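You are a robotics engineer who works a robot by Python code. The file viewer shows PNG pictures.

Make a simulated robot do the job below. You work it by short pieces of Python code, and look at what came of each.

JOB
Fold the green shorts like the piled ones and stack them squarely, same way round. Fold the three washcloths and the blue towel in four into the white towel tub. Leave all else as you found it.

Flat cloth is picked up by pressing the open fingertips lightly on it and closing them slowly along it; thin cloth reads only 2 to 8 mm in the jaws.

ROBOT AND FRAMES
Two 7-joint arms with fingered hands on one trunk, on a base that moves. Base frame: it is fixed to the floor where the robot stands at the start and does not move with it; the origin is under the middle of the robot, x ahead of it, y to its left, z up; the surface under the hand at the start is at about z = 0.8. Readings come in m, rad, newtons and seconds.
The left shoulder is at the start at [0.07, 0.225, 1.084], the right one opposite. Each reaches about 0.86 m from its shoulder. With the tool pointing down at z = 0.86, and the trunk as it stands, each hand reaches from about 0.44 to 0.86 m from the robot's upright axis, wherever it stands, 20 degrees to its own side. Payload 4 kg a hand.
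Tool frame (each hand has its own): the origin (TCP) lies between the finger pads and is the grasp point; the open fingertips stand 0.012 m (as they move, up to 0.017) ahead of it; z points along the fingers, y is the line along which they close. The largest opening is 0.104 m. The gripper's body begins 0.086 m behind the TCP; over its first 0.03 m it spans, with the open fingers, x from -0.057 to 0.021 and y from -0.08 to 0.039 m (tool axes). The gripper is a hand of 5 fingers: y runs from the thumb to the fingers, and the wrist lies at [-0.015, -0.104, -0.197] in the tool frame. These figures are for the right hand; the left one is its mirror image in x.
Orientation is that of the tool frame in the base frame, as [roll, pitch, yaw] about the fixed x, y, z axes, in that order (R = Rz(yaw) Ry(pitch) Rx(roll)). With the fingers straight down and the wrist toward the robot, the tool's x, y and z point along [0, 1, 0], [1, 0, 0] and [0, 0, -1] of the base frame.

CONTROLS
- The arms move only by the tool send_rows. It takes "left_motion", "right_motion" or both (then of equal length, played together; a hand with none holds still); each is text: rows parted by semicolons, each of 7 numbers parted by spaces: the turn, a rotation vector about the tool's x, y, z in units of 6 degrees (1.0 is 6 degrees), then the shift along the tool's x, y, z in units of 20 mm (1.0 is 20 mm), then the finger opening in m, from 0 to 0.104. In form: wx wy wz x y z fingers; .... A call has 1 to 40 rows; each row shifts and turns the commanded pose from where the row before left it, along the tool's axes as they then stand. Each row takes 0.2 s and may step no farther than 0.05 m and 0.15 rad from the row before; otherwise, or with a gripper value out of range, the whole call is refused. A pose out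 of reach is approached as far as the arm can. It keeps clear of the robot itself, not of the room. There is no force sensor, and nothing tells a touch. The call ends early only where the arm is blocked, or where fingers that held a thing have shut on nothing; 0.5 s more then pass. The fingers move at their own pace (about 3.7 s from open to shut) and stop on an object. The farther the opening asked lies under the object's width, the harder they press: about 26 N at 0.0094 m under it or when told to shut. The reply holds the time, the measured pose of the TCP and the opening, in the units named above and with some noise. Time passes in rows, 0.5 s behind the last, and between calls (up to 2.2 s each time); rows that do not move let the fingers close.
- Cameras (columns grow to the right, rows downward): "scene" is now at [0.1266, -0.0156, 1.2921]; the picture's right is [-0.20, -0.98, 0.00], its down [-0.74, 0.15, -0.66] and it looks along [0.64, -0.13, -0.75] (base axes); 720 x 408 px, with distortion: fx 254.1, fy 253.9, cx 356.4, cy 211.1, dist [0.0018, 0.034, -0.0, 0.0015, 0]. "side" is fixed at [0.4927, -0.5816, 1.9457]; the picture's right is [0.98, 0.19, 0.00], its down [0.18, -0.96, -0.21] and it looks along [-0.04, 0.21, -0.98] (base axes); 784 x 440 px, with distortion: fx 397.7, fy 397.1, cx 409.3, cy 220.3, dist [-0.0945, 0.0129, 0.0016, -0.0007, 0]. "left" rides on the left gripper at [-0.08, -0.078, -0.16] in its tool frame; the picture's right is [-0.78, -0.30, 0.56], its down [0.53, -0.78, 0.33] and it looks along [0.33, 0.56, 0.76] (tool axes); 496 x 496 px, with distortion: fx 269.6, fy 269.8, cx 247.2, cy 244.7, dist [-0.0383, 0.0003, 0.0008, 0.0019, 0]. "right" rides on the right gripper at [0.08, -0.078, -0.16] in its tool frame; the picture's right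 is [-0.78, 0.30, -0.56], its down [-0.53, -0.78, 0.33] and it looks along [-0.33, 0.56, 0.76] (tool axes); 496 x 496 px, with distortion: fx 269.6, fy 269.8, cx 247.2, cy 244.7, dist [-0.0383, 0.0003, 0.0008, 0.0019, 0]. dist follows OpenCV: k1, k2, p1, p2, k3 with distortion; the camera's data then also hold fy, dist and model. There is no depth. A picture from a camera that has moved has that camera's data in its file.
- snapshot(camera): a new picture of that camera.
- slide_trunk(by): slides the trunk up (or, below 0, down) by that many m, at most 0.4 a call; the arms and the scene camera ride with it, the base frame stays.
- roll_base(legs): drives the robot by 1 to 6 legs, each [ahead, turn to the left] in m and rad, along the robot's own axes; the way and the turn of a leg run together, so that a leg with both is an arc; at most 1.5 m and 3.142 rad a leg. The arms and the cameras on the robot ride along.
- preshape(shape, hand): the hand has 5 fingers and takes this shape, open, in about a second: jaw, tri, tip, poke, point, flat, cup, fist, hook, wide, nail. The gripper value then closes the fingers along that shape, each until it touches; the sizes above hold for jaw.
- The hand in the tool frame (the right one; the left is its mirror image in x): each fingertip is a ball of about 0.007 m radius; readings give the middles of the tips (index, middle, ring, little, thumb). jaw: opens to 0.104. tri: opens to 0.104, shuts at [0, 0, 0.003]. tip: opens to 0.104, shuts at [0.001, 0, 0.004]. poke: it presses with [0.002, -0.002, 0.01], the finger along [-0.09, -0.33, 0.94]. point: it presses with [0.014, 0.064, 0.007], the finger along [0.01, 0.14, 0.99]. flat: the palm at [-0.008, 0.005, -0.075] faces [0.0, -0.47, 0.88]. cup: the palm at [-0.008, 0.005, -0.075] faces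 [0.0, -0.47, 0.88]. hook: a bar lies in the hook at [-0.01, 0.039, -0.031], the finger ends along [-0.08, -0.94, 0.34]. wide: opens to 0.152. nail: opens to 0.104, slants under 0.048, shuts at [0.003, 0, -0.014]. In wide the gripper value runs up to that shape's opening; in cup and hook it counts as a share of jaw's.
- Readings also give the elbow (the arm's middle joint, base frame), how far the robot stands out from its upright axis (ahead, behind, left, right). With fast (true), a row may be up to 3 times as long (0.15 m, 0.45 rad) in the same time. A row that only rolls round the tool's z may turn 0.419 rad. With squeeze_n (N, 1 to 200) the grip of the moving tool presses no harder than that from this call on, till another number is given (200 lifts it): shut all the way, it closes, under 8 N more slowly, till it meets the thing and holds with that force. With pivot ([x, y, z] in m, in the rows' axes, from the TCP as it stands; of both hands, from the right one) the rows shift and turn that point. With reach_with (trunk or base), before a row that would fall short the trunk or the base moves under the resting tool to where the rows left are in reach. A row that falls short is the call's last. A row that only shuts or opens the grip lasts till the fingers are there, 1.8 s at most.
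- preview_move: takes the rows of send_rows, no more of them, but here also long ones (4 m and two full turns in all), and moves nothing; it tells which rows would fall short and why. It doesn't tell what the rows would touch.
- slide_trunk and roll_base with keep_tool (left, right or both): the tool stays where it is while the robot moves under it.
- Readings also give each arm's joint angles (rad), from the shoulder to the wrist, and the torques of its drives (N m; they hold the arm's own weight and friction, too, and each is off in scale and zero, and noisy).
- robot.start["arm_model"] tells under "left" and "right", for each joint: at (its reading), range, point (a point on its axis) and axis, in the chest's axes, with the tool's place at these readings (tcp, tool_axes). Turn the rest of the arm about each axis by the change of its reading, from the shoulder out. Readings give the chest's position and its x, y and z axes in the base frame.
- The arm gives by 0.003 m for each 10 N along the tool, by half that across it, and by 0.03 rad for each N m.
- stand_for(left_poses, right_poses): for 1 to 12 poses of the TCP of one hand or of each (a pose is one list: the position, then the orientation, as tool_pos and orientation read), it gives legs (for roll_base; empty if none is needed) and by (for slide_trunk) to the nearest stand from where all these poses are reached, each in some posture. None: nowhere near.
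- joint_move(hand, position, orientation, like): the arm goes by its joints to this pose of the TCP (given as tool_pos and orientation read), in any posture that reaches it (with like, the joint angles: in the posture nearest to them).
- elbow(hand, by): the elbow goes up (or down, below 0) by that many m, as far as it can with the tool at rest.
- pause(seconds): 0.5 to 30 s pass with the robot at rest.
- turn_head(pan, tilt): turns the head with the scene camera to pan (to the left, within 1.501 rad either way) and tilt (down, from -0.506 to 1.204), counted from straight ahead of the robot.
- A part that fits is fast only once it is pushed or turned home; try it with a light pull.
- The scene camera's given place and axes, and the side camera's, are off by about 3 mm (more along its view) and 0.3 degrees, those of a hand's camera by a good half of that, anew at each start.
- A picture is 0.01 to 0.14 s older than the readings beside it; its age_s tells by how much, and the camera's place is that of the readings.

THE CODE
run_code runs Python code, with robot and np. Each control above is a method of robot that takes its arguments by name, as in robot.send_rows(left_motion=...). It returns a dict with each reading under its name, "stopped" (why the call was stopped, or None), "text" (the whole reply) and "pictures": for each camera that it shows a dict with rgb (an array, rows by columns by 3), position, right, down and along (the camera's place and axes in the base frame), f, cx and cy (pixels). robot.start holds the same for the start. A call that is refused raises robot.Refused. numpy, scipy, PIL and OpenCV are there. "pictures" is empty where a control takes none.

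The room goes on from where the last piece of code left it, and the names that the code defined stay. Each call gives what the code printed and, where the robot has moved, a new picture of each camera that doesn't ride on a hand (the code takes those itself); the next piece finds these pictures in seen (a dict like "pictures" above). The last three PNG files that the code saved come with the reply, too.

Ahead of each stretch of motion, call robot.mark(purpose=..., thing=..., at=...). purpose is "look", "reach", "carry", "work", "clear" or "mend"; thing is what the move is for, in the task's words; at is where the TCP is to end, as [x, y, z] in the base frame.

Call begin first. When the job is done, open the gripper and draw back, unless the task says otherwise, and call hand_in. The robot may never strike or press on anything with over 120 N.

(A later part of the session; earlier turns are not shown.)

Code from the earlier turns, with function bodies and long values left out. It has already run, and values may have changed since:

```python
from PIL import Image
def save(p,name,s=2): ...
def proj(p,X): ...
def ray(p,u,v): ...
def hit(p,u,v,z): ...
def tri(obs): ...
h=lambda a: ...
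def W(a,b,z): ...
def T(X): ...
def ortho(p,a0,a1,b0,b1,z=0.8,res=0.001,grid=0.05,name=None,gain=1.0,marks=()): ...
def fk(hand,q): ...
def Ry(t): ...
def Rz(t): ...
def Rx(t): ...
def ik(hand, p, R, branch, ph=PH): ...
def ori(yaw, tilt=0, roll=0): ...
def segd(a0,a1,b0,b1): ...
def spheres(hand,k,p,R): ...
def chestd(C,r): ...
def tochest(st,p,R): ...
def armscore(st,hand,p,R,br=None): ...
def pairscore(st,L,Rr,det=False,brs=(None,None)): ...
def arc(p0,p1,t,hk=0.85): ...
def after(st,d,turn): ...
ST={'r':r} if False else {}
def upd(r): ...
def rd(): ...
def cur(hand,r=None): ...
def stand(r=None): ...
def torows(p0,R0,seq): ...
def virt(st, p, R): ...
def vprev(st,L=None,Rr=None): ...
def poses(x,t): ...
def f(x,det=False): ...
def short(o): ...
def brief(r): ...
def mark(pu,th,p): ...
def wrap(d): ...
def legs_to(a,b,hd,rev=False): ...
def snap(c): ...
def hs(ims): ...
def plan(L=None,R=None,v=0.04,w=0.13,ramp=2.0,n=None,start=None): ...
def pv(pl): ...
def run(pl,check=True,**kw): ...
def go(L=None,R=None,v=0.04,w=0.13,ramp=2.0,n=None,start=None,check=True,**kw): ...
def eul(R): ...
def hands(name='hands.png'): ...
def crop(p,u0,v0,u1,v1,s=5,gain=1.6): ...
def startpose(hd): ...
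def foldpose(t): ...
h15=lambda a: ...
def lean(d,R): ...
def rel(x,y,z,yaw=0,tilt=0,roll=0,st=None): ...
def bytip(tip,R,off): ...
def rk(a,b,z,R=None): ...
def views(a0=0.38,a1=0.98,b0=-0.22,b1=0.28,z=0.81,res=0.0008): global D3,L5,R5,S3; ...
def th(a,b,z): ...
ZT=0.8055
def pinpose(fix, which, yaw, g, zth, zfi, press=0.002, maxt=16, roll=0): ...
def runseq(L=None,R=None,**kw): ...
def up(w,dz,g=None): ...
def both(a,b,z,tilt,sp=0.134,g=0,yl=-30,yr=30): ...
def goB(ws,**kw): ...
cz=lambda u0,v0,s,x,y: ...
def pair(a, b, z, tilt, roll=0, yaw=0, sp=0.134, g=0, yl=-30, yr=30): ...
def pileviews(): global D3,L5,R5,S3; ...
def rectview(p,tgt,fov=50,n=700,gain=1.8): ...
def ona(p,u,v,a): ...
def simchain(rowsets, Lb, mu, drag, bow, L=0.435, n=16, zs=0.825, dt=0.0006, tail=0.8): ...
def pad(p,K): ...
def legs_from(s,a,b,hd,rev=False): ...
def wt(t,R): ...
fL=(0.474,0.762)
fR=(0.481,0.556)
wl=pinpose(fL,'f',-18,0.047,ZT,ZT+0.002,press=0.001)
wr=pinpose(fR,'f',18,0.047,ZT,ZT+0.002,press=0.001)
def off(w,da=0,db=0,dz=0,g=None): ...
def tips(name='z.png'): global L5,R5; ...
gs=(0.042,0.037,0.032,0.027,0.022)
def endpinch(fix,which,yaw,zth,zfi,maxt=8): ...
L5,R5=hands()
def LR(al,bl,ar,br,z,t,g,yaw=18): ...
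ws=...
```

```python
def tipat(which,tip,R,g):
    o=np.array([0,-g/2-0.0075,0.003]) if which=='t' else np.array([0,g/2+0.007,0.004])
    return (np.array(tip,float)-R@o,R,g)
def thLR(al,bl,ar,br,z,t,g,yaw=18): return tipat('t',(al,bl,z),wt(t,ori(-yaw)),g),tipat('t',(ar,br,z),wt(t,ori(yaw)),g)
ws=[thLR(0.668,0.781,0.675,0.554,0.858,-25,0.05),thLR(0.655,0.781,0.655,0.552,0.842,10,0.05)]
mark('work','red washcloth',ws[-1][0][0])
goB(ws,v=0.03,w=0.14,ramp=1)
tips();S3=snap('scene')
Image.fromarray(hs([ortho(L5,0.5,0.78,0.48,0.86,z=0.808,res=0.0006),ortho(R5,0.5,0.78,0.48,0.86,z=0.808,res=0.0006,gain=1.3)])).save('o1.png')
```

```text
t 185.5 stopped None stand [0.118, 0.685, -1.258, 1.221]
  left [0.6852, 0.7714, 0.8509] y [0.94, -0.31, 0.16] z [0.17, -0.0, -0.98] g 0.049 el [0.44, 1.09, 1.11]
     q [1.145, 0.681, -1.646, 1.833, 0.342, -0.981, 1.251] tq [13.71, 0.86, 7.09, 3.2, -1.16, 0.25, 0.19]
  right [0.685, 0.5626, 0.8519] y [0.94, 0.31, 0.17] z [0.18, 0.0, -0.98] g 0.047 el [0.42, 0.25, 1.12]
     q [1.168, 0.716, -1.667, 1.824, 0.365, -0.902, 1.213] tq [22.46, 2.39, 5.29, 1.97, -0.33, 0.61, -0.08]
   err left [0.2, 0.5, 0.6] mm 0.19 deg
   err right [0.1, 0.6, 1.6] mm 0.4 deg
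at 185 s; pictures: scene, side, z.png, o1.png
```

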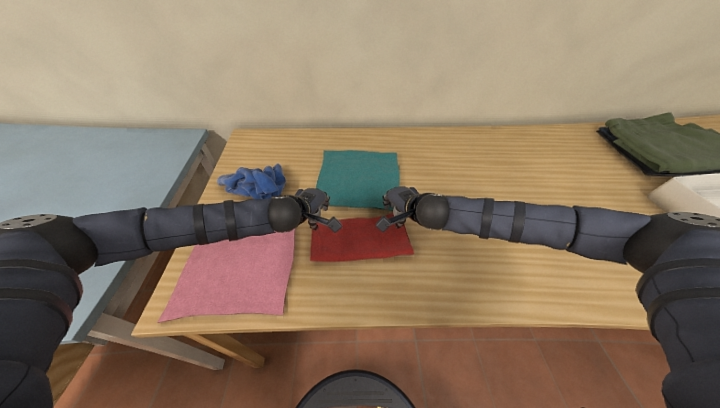

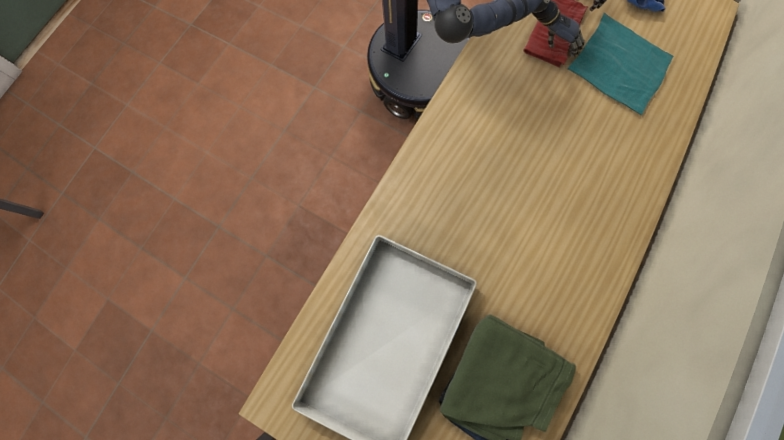

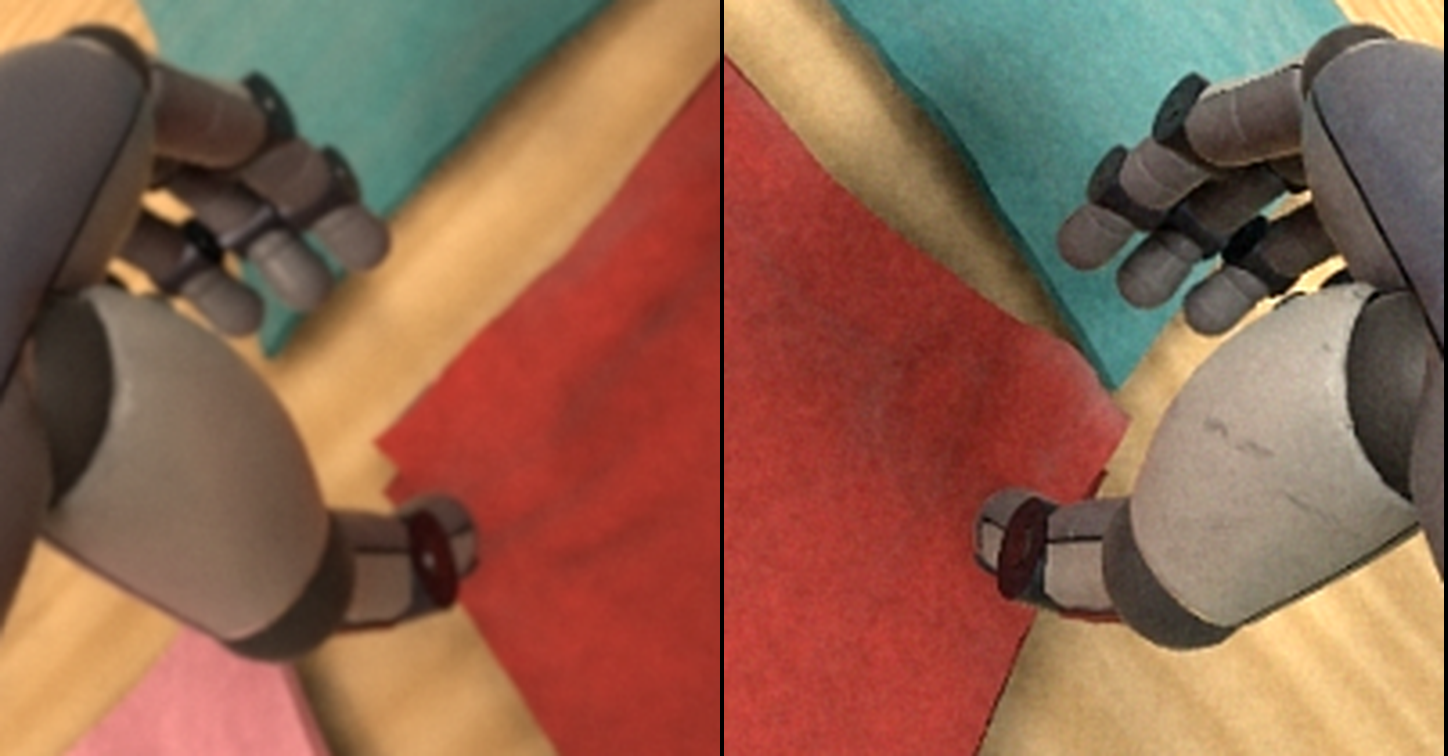

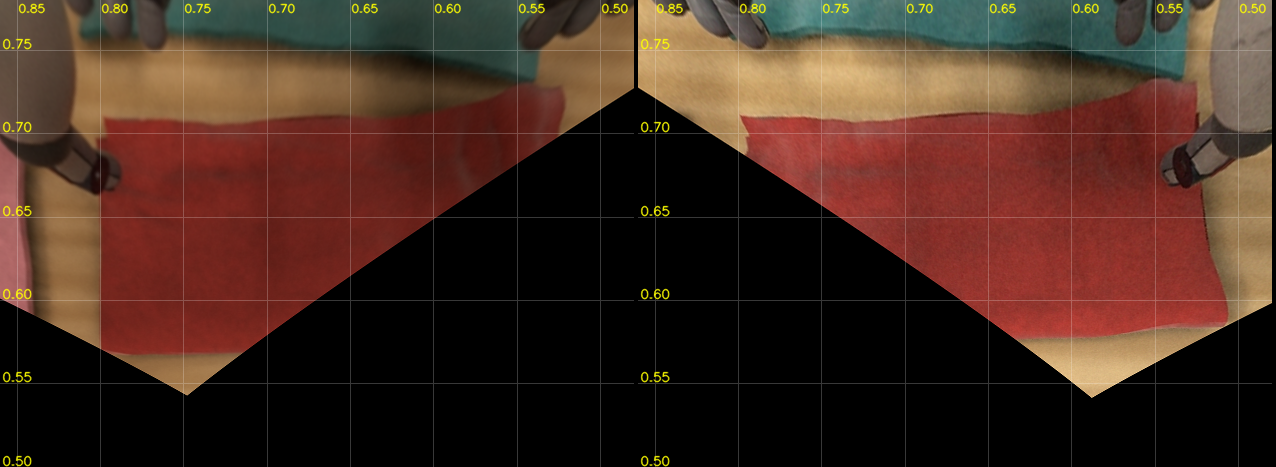

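```python
ZT=0.807;TC=0.004
def closeseq(fix,which,yaw,g0,zth,zfi,gend=0.012,maxt=12,press=0.001,step=0.006):
    s=[pinpose(fix,which,yaw,g,zth,zfi,press=press,maxt=maxt) for g in np.arange(g0-step,gend+0.008,-step)]
    b=pinpose(fix,which,yaw,gend,zth,zfi,press=-0.001,maxt=maxt)
    return s+[(b[0],b[1],0.0)]*3
tR=(0.645,0.741);w0=pinpose(tR,'t',90,0.058,ZT+2*TC,ZT,press=0.001)
mark('reach','red washcloth',w0[0])
go(L=[((0.67,0.86,0.91),ori(-18,5),0.06),((0.62,1.0,0.95),ori(-15),0.06),((0.61,1.01,0.955),ori(-15),0.06),((0.61,1.01,0.955),ori(-15),0.06)],R=[((0.67,0.64,0.885),ori(50,3),0.058),off(w0,0,-0.003,0.035),off(w0,0,0,0.008),w0],v=0.04,ramp=2)
mark('work','red washcloth',w0[0])
runseq(R=closeseq(tR,'t',90,0.058,ZT+2*TC,ZT,gend=0.016),squeeze_n=12);print(ST['r']['right_fingertips'])
L5,R5=hands();S3=snap('scene')
Image.fromarray(hs([crop(R5,146,190,346,400,3.6,1.7),crop(S3,270,160,430,280,6,1.3)])).save('z.png')
```

```text
t 188.5 stopped None stand [0.118, 0.684, -1.264, 1.22]
  left [0.6098, 1.01, 0.9557] y [0.97, -0.26, 0.0] z [0.0, -0.0, -1.0] g 0.058 el [0.26, 1.23, 1.21]
     q [1.384, 1.435, -1.597, 2.089, 1.096, -0.826, 0.586] tq [7.66, 1.52, 7.42, 1.34, -0.59, 0.6, 0.09]
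  right [0.6448, 0.7783, 0.815] y [0.0, 1.0, -0.1] z [0.0, -0.1, -1.0] g 0.0572 el [0.5, 0.45, 1.12]
     q [1.283, 0.068, -1.772, 1.094, 1.768, -0.794, -0.705] tq [27.39, 0.0, 4.53, 1.28, 0.21, 0.84, -0.03]
   err left [-0.2, -0.0, 0.7] mm 0.24 deg
   err right [-0.2, 0.7, 1.5] mm 0.22 deg
t 190.6 stopped None stand [0.118, 0.685, -1.258, 1.221]
  left [0.6097, 1.0101, 0.9556] y [0.97, -0.26, 0.0] z [0.0, -0.0, -1.0] g 0.058 el [0.26, 1.23, 1.21]
     q [1.384, 1.433, -1.599, 2.087, 1.094, -0.824, 0.588] tq [7.64, 2.46, 7.24, 1.47, -0.67, 0.69, 0.07]
  right [0.6449, 0.7573, 0.8172] y [0.0, 0.98, -0.2] z [-0.0, -0.2, -0.98] g 0.0048 el [0.5, 0.45, 1.14]
     q [1.34, 0.061, -1.84, 1.11, 1.756, -0.845, -0.639] tq [27.33, 0.22, 4.19, 0.98, 0.12, 0.7, -0.12]
   err right [-0.1, 0.5, 1.5] mm 0.24 deg
[[0.0063, 0.0099, 0.0043], [-0.0109, 0.0089, 0.0041], [-0.0277, 0.0078, 0.0005], [-0.0429, 0.01, -0.0117], [0.0002, -0.0142, 0.0036]]
at 191 s; pictures: scene, side, hands.png, z.png
```

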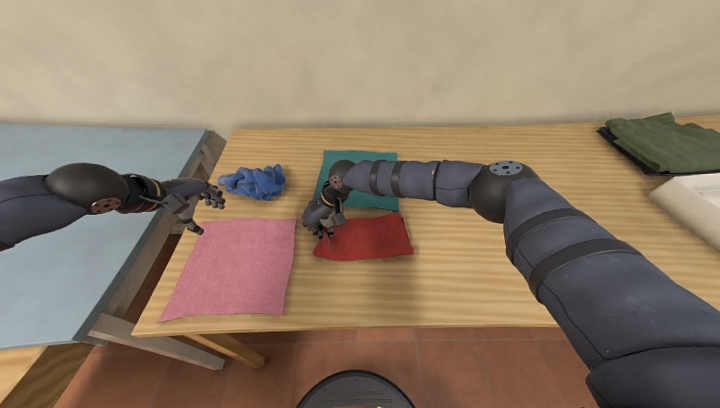

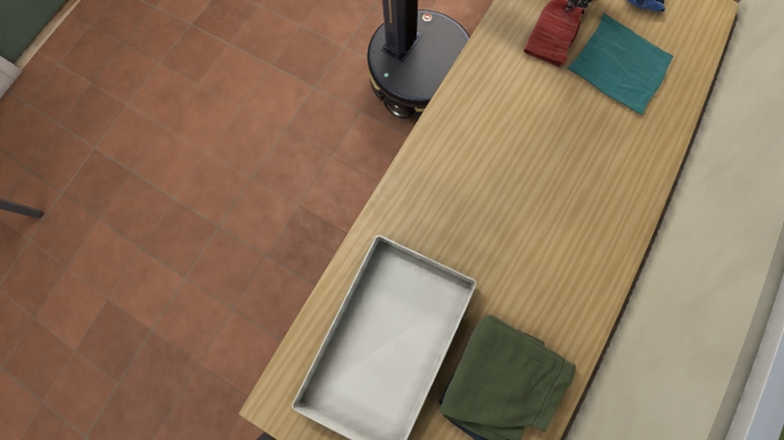

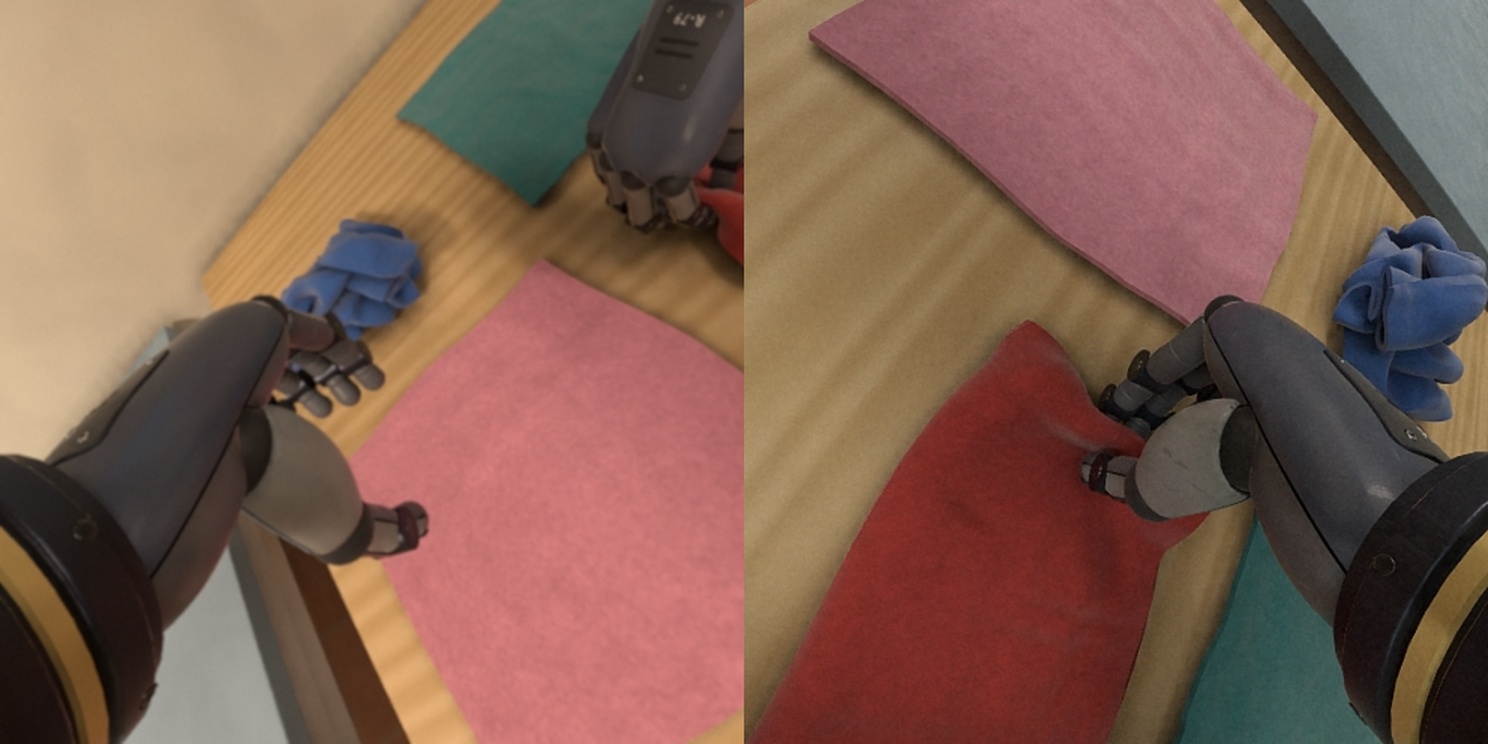

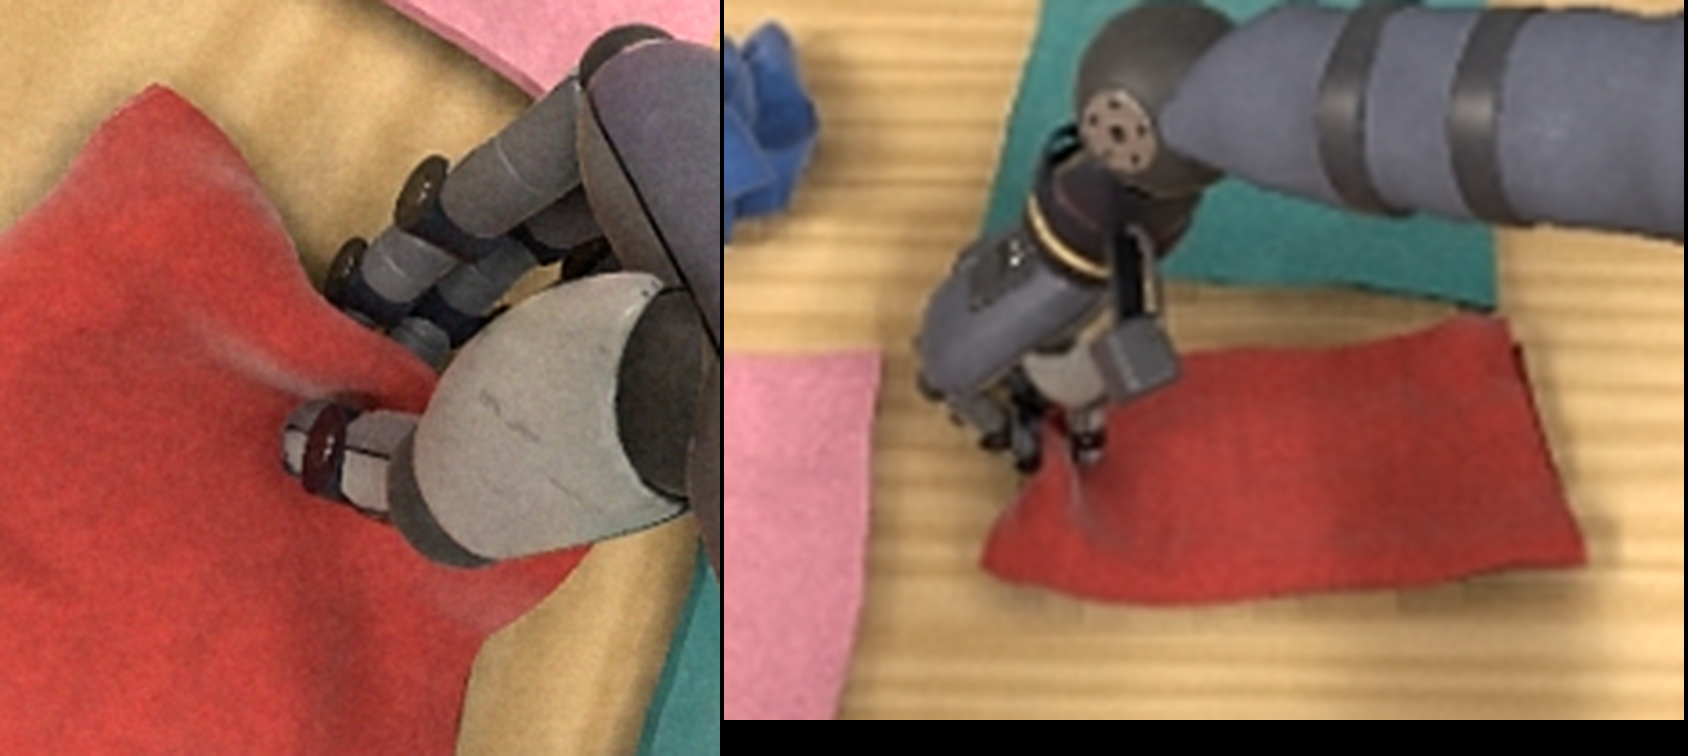

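```python
mark('work','red washcloth',(0.645,0.70,0.90))
go(R=[((0.645,0.755,0.823),ori(90,-10),0),((0.645,0.742,0.855),ori(90,-2),0),((0.646,0.705,0.897),ori(90,12),0)],v=0.02,ramp=3)
print(ST['r']['right_fingertips'])
L5,R5=hands();S3=snap('scene')
Image.fromarray(hs([crop(R5,100,130,400,430,2.5,1.7),crop(S3,270,160,430,280,6,1.3)])).save('z.png')
```

```text
t 193.5 stopped None stand [0.118, 0.684, -1.258, 1.221]
  left [0.6097, 1.01, 0.9556] y [0.97, -0.26, 0.0] z [0.0, -0.0, -1.0] g 0.058 el [0.26, 1.23, 1.21]
     q [1.382, 1.433, -1.599, 2.087, 1.094, -0.824, 0.588] tq [8.36, 1.4, 7.86, 1.46, -0.71, 0.72, 0.13]
  right [0.6458, 0.7048, 0.898] y [0.0, 0.98, 0.21] z [0.0, 0.21, -0.98] g 0.0 el [0.47, 0.32, 1.13]
     q [1.257, 0.461, -1.566, 1.424, 1.977, -0.759, -0.948] tq [25.98, 0.35, 5.89, 1.46, 0.58, 0.73, -0.12]
   err right [-0.2, -0.2, 1.0] mm 0.23 deg
[[0.005, 0.006, 0.0045], [-0.0111, 0.0061, 0.0057], [-0.0282, 0.0007, 0.0009], [-0.0423, 0.0014, -0.0118], [0.0001, -0.0107, 0.004]]
at 194 s; pictures: scene, side, hands.png, z.png
```

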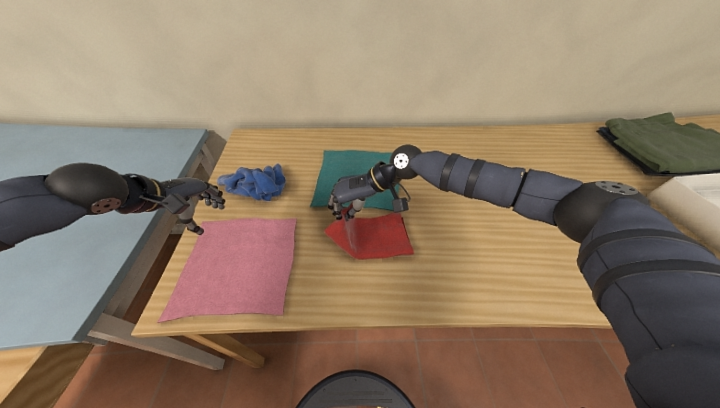

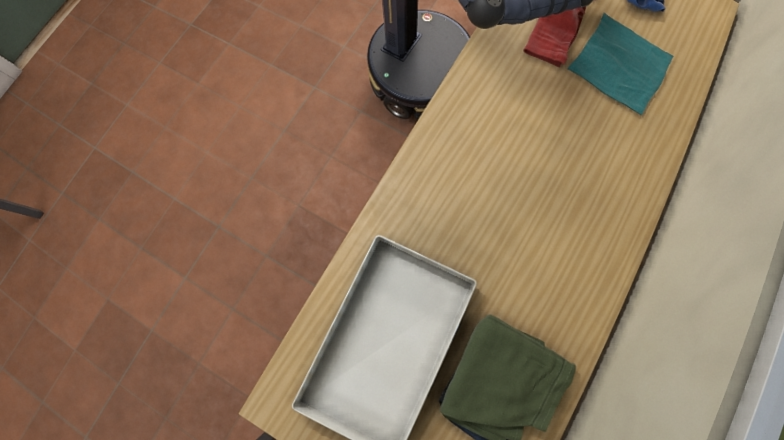

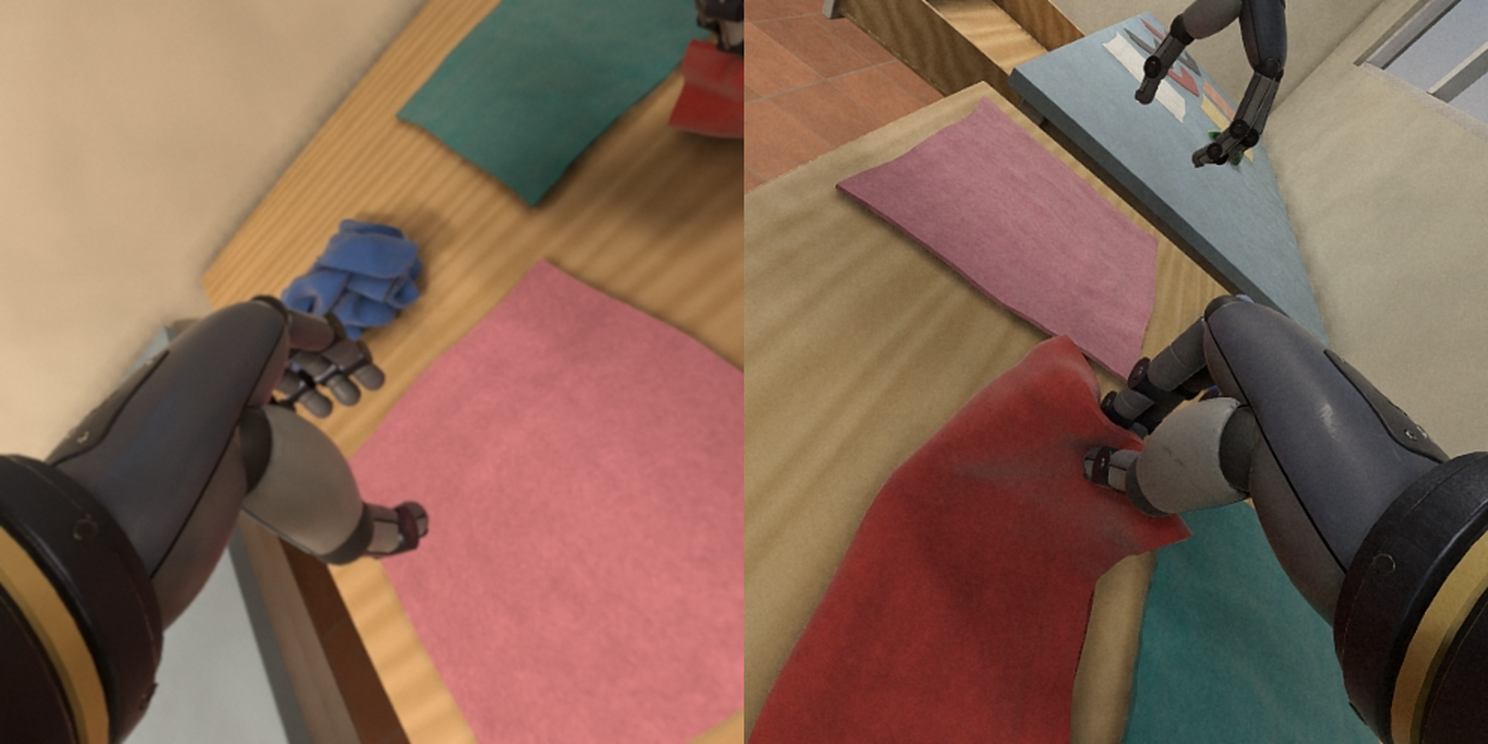

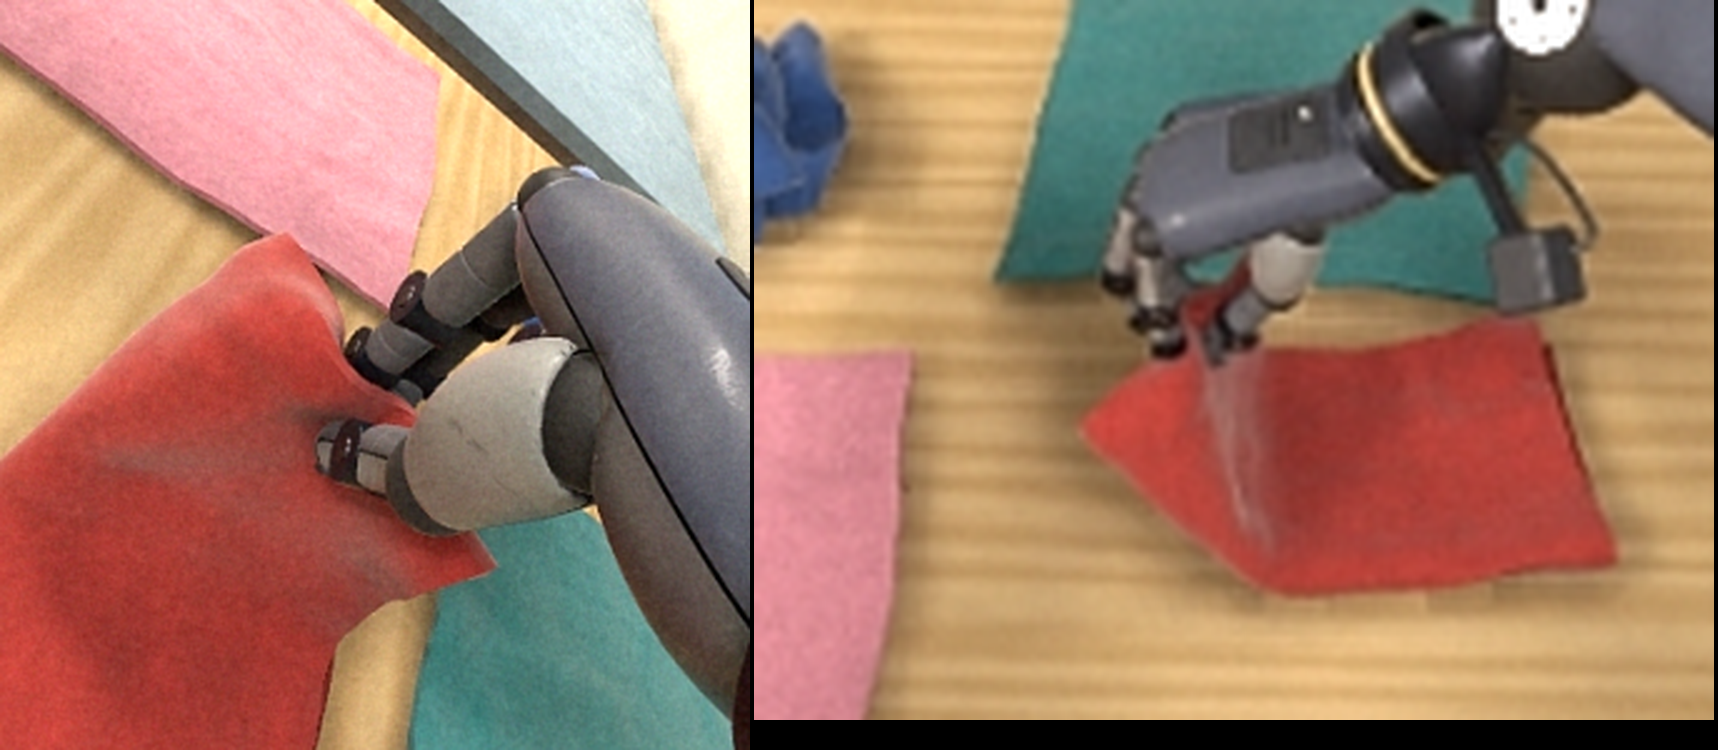

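```python
import inspect
print(stand()); print(cur('right')); print(cur('left'))
hands()
views(0.39,1.15,0.3,1.2,0.803,0.0015)
```

```text
(np.float64(0.11822136774449352), np.float64(0.6842870510309407), np.float64(-1.258359852752651), np.float64(1.2212))
(array([0.64582483, 0.70479255, 0.898     ]), array([[-0.99999179,  0.0020416 ,  0.00350139],
       [ 0.00272541,  0.97811382,  0.20805272],
       [-0.003     ,  0.20806055, -0.97811135]]))
(array([0.60973176, 1.00995405, 0.9556    ]), array([[ 0.26087508,  0.96536807,  0.00294649],
       [ 0.9653705 , -0.26086698, -0.00286796],
       [-0.002     ,  0.00359264, -0.99999155]]))
at 194 s; pictures: hands.png, o1.png
```

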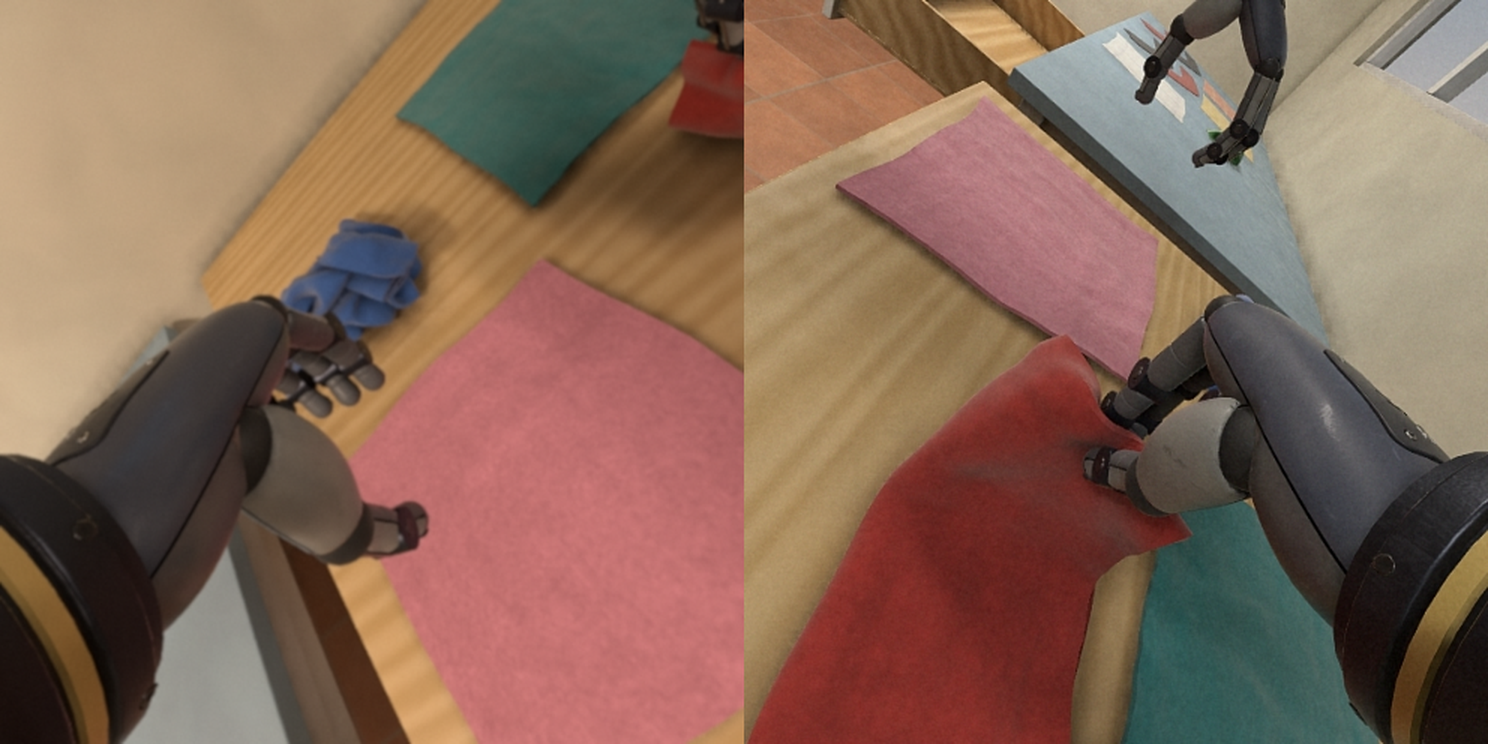

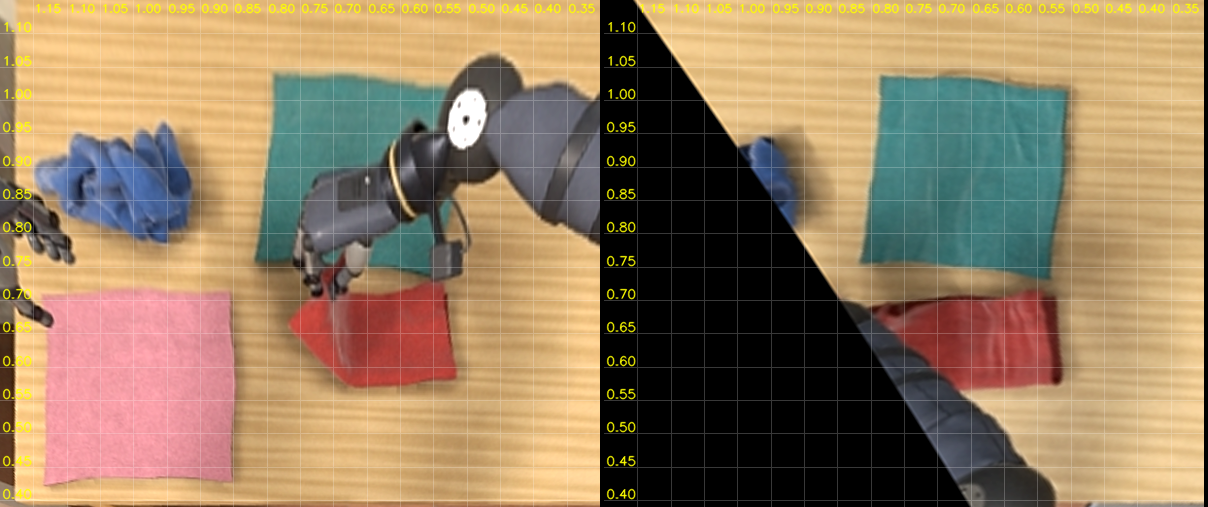

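```python
mark('work','red washcloth',(0.645,0.558,0.845))
r=go(R=[((0.645,0.655,0.905),ori(90,24),0.0),((0.645,0.605,0.893),ori(90,36),0.0),((0.645,0.572,0.868),ori(90,45),0.0),((0.645,0.558,0.846),ori(90,48),0.0)],v=0.025,w=0.1)
views(0.45,0.85,0.4,0.9,0.81,0.0007)
```

```text
t 195.8 stopped None stand [0.118, 0.684, -1.258, 1.221]
  left [0.6096, 1.0099, 0.9555] y [0.97, -0.26, 0.0] z [0.0, -0.0, -1.0] g 0.058 el [0.26, 1.23, 1.21]
     q [1.382, 1.433, -1.599, 2.087, 1.094, -0.824, 0.588] tq [8.49, 2.19, 7.41, 1.17, -0.71, 0.7, 0.09]
  right [0.6448, 0.5584, 0.8471] y [-0.0, 0.66, 0.75] z [0.0, 0.75, -0.66] g 0.0 el [0.37, 0.29, 1.0]
     q [0.681, 0.553, -0.866, 0.96, 2.454, -1.337, -1.871] tq [22.81, 5.83, 3.8, 4.34, 0.88, 0.02, 0.03]
   err right [-0.2, 0.4, 1.1] mm 0.52 deg
at 196 s; pictures: scene, side, hands.png, o1.png
```

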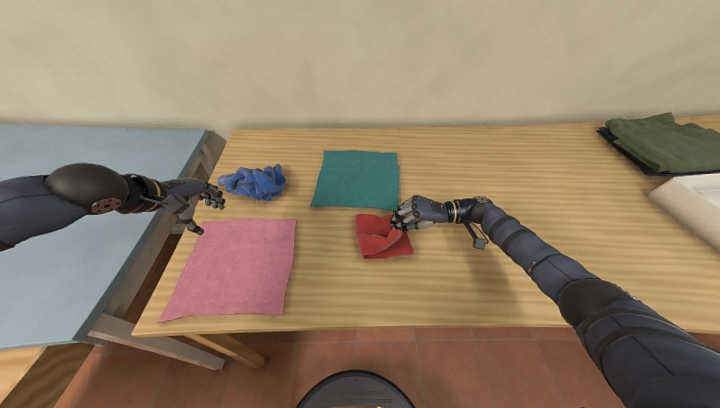

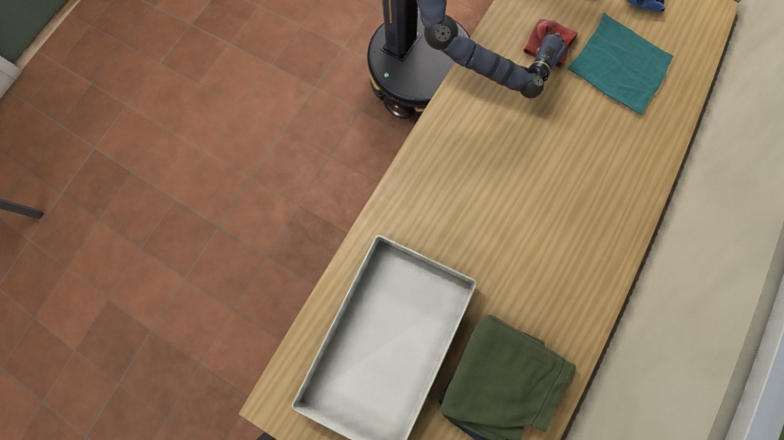

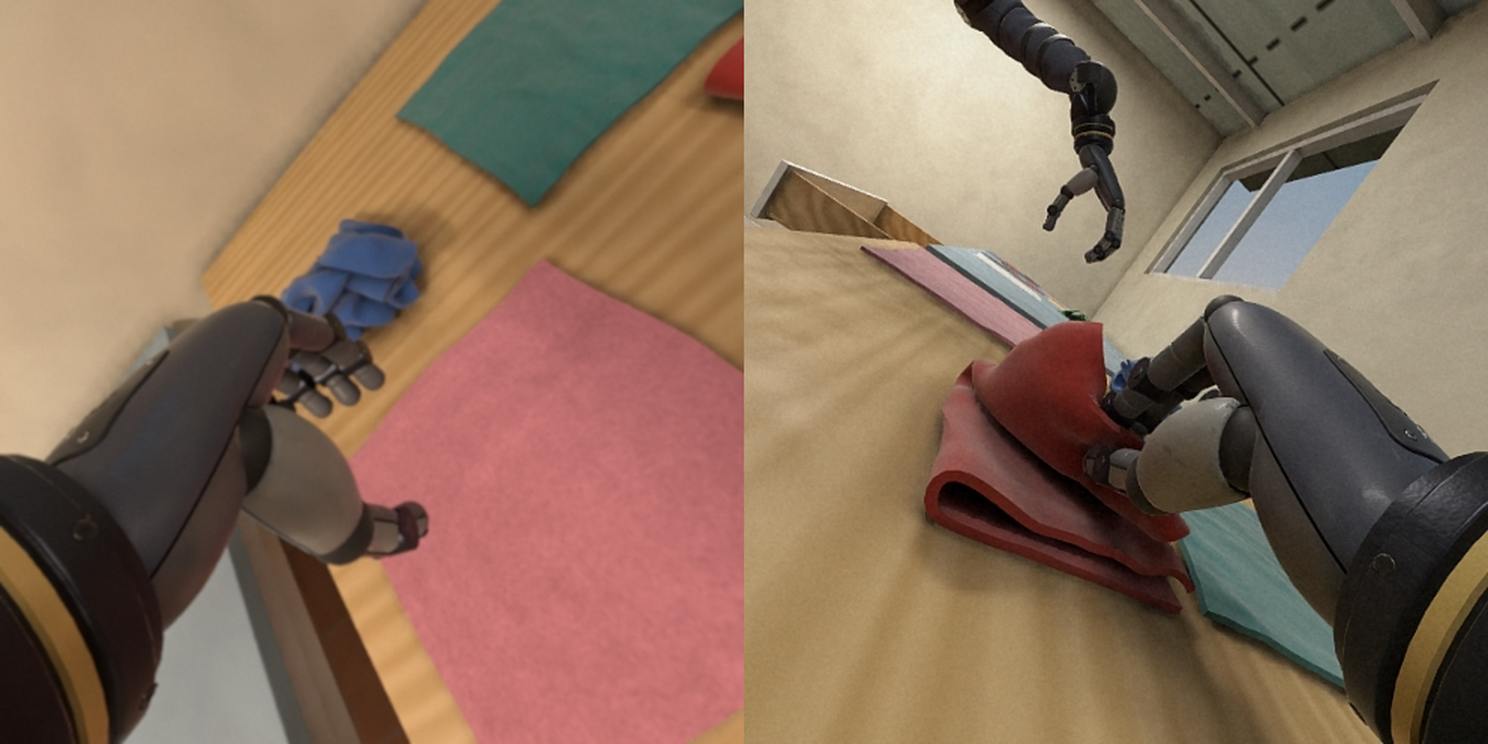

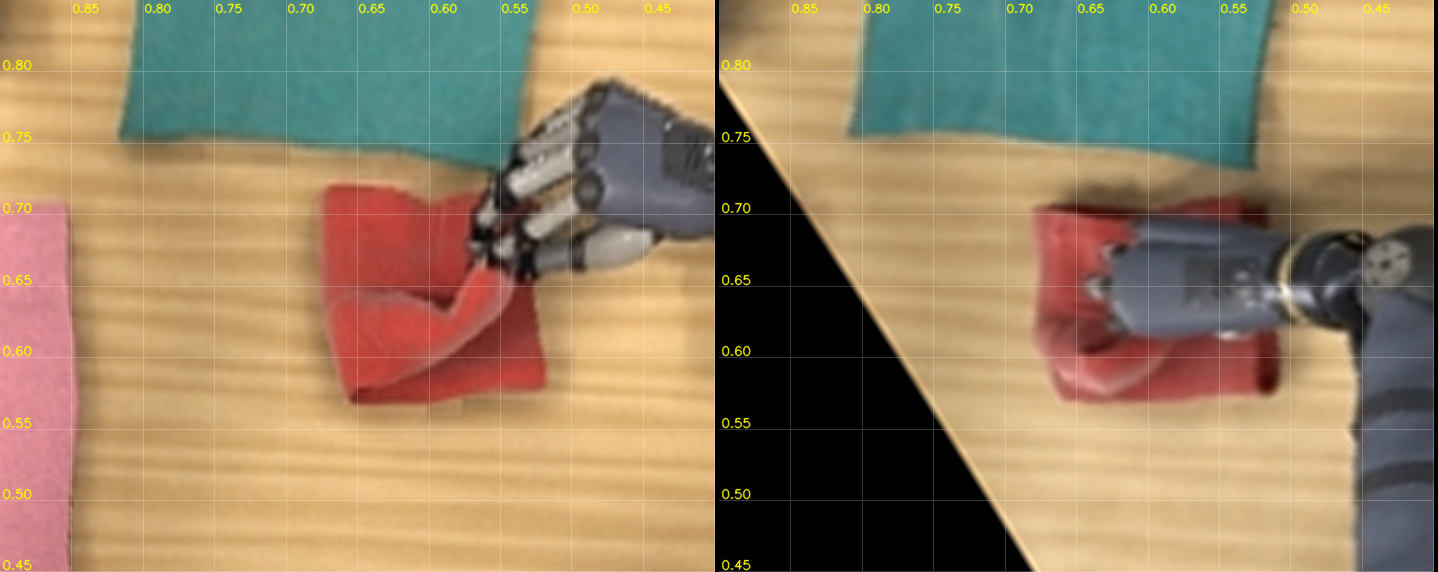

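```python
Image.fromarray(hs([crop(R5,100,190,330,420,3.5,1.4),crop(S3,345,190,435,280,9,1.2)])).save('c1.png')
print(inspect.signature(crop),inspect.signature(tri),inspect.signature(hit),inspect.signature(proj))
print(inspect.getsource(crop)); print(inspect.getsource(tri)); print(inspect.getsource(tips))
```

```text
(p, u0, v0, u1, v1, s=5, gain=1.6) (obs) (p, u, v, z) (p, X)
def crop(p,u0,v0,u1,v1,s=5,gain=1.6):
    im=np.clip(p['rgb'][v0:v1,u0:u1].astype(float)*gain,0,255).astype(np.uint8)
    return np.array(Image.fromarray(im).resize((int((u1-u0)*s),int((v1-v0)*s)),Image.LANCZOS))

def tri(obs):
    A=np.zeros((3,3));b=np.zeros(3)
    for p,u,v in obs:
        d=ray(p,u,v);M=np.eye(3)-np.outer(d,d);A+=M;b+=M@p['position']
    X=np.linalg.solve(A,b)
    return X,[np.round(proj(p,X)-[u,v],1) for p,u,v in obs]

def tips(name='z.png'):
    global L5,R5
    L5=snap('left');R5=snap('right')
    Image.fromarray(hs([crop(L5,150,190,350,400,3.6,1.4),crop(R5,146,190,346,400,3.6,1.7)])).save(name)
at 196 s; pictures: c1.png
```

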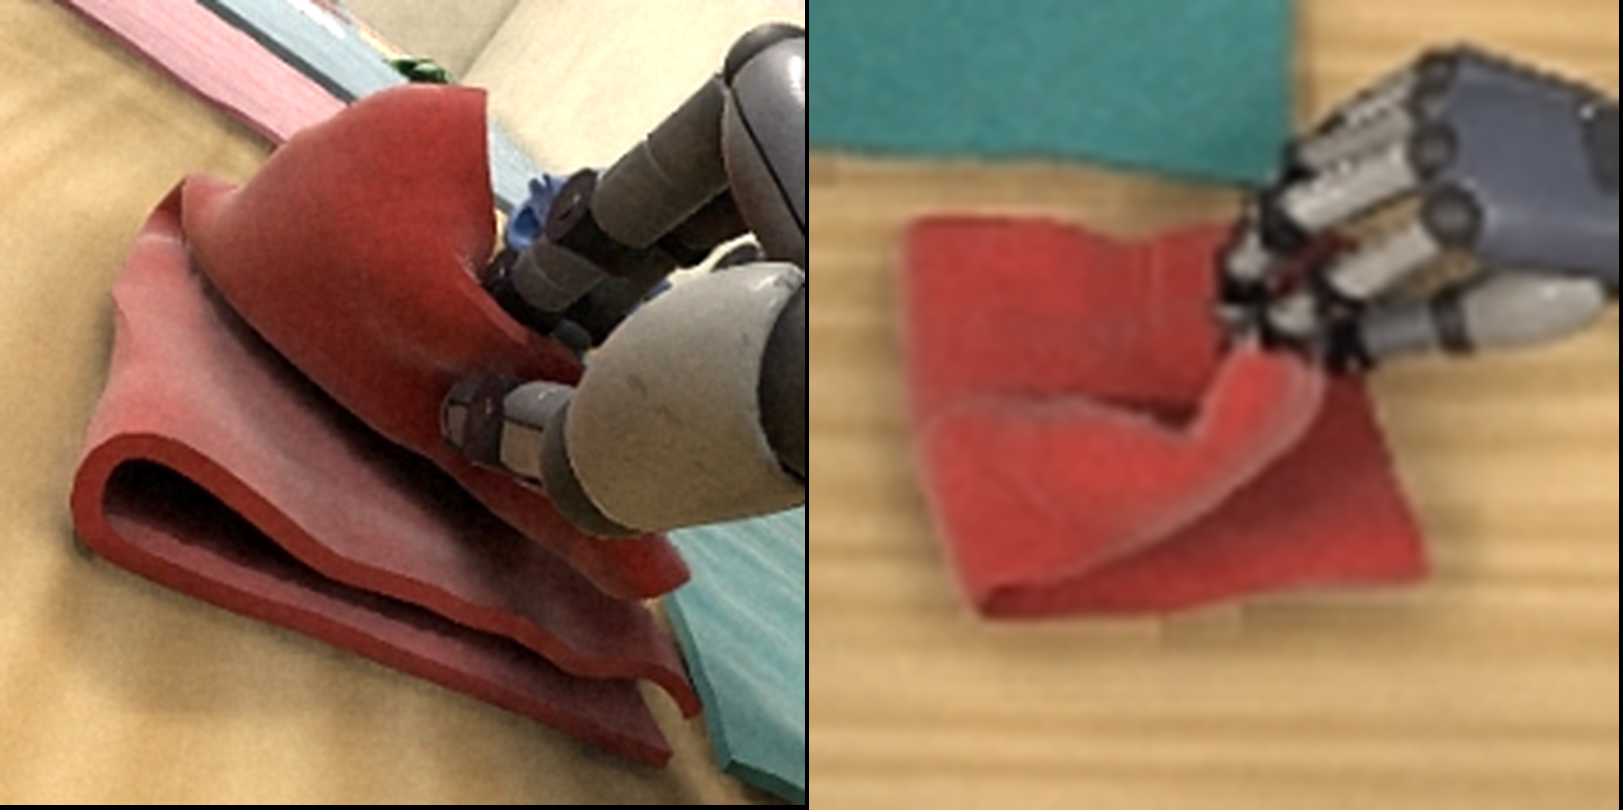

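```python
def cp(u,v,u0,v0,s): return u/s+u0,v/s+v0
for nm,(u,v),zs in [('held far corner',(688,578),(0.82,0.83,0.84)),('2nd layer far corner',(697,712),(0.807,0.815)),('bottom far corner',(668,762),(0.801,)),('near loop bottom',(85,545),(0.803,)),('flap tip',(485,90),(0.86,0.87,0.88,0.89))]:
    for z in zs: print(nm,z,np.round(hit(R5,*cp(u,v,100,190,3.5),z),3))
X,e=tri([(R5,*cp(485,90,100,190,3.5)),(S3,*cp(1190-809,435,345,190,9))]);print(T(X),e)
X,e=tri([(R5,*cp(485,90,100,190,3.5)),(S3,*cp(925-809,420,345,190,9))]);print(T(X),e)
```

```text
held far corner 0.82 [0.882 0.31  0.82 ]
held far corner 0.83 [0.853 0.293 0.83 ]
held far corner 0.84 [0.823 0.276 0.84 ]
2nd layer far corner 0.807 [0.867 0.279 0.807]
2nd layer far corner 0.815 [0.848 0.27  0.815]
bottom far corner 0.801 [0.853 0.27  0.801]
near loop bottom 0.803 [0.725 0.297 0.803]
flap tip 0.86 [1.499 1.459 0.86 ]
flap tip 0.87 [1.26  1.096 0.87 ]
flap tip 0.88 [1.021 0.732 0.88 ]
flap tip 0.89 [0.781 0.369 0.89 ]
[0.60304582 0.5913245  0.88169505] [array([-20.8,  -1.3]), array([ 1. , -6.2])]
[0.61785582 0.66530828 0.87765122] [array([-19.8,  -1.6]), array([ 1.4, -7.8])]
at 196 s; pictures: none, as the robot has not moved
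```

```python
def H(p,u,v,z): return np.round(T(hit(p,u,v,z)),3)
for nm,(u,v),zs in [('held far corner',(688,578),(0.82,0.83,0.84)),('2nd layer far corner',(697,712),(0.807,0.815)),('bottom far corner',(668,762),(0.801,)),('near loop bottom',(85,545),(0.803,))]:
    for z in zs: print(nm,z,H(R5,*cp(u,v,100,190,3.5),z))
print(T(R5['position']))
```

```text
held far corner 0.82 [0.734 0.579 0.82 ]
held far corner 0.83 [0.712 0.553 0.83 ]
held far corner 0.84 [0.689 0.528 0.84 ]
2nd layer far corner 0.807 [0.73  0.544 0.807]
2nd layer far corner 0.815 [0.715 0.53  0.815]
bottom far corner 0.801 [0.719 0.532 0.801]
near loop bottom 0.803 [0.589 0.516 0.803]
[0.56422062 0.38713303 0.8951    ]
at 196 s; pictures: none, as the robot has not moved
```

```python
mark('work','red washcloth',(0.643,0.536,0.842))
r=go(R=[((0.643,0.536,0.843),ori(102,52),0.0)],v=0.012,w=0.08)
S3=snap('scene');R5=snap('right')
Image.fromarray(hs([crop(R5,100,190,330,420,3.5,1.4),crop(S3,345,190,435,280,9,1.2)])).save('c1.png')
```

```text
t 197.3 stopped None stand [0.118, 0.684, -1.258, 1.221]
  left [0.6097, 1.01, 0.9556] y [0.97, -0.26, 0.0] z [0.0, -0.0, -1.0] g 0.058 el [0.26, 1.23, 1.21]
     q [1.382, 1.433, -1.599, 2.087, 1.094, -0.824, 0.588] tq [7.93, 2.18, 7.58, 1.37, -0.56, 0.78, 0.03]
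  right [0.6418, 0.5366, 0.8446] y [-0.13, 0.6, 0.79] z [-0.16, 0.77, -0.61] g 0.0 el [0.43, 0.35, 1.03]
     q [0.866, 0.361, -0.913, 0.431, 2.417, -1.785, -2.035] tq [26.01, 4.36, 2.2, 4.14, 0.8, -0.23, -0.03]
   err right [-1.2, 0.6, 1.6] mm 0.29 deg
at 197 s; pictures: scene, side, c1.png
```

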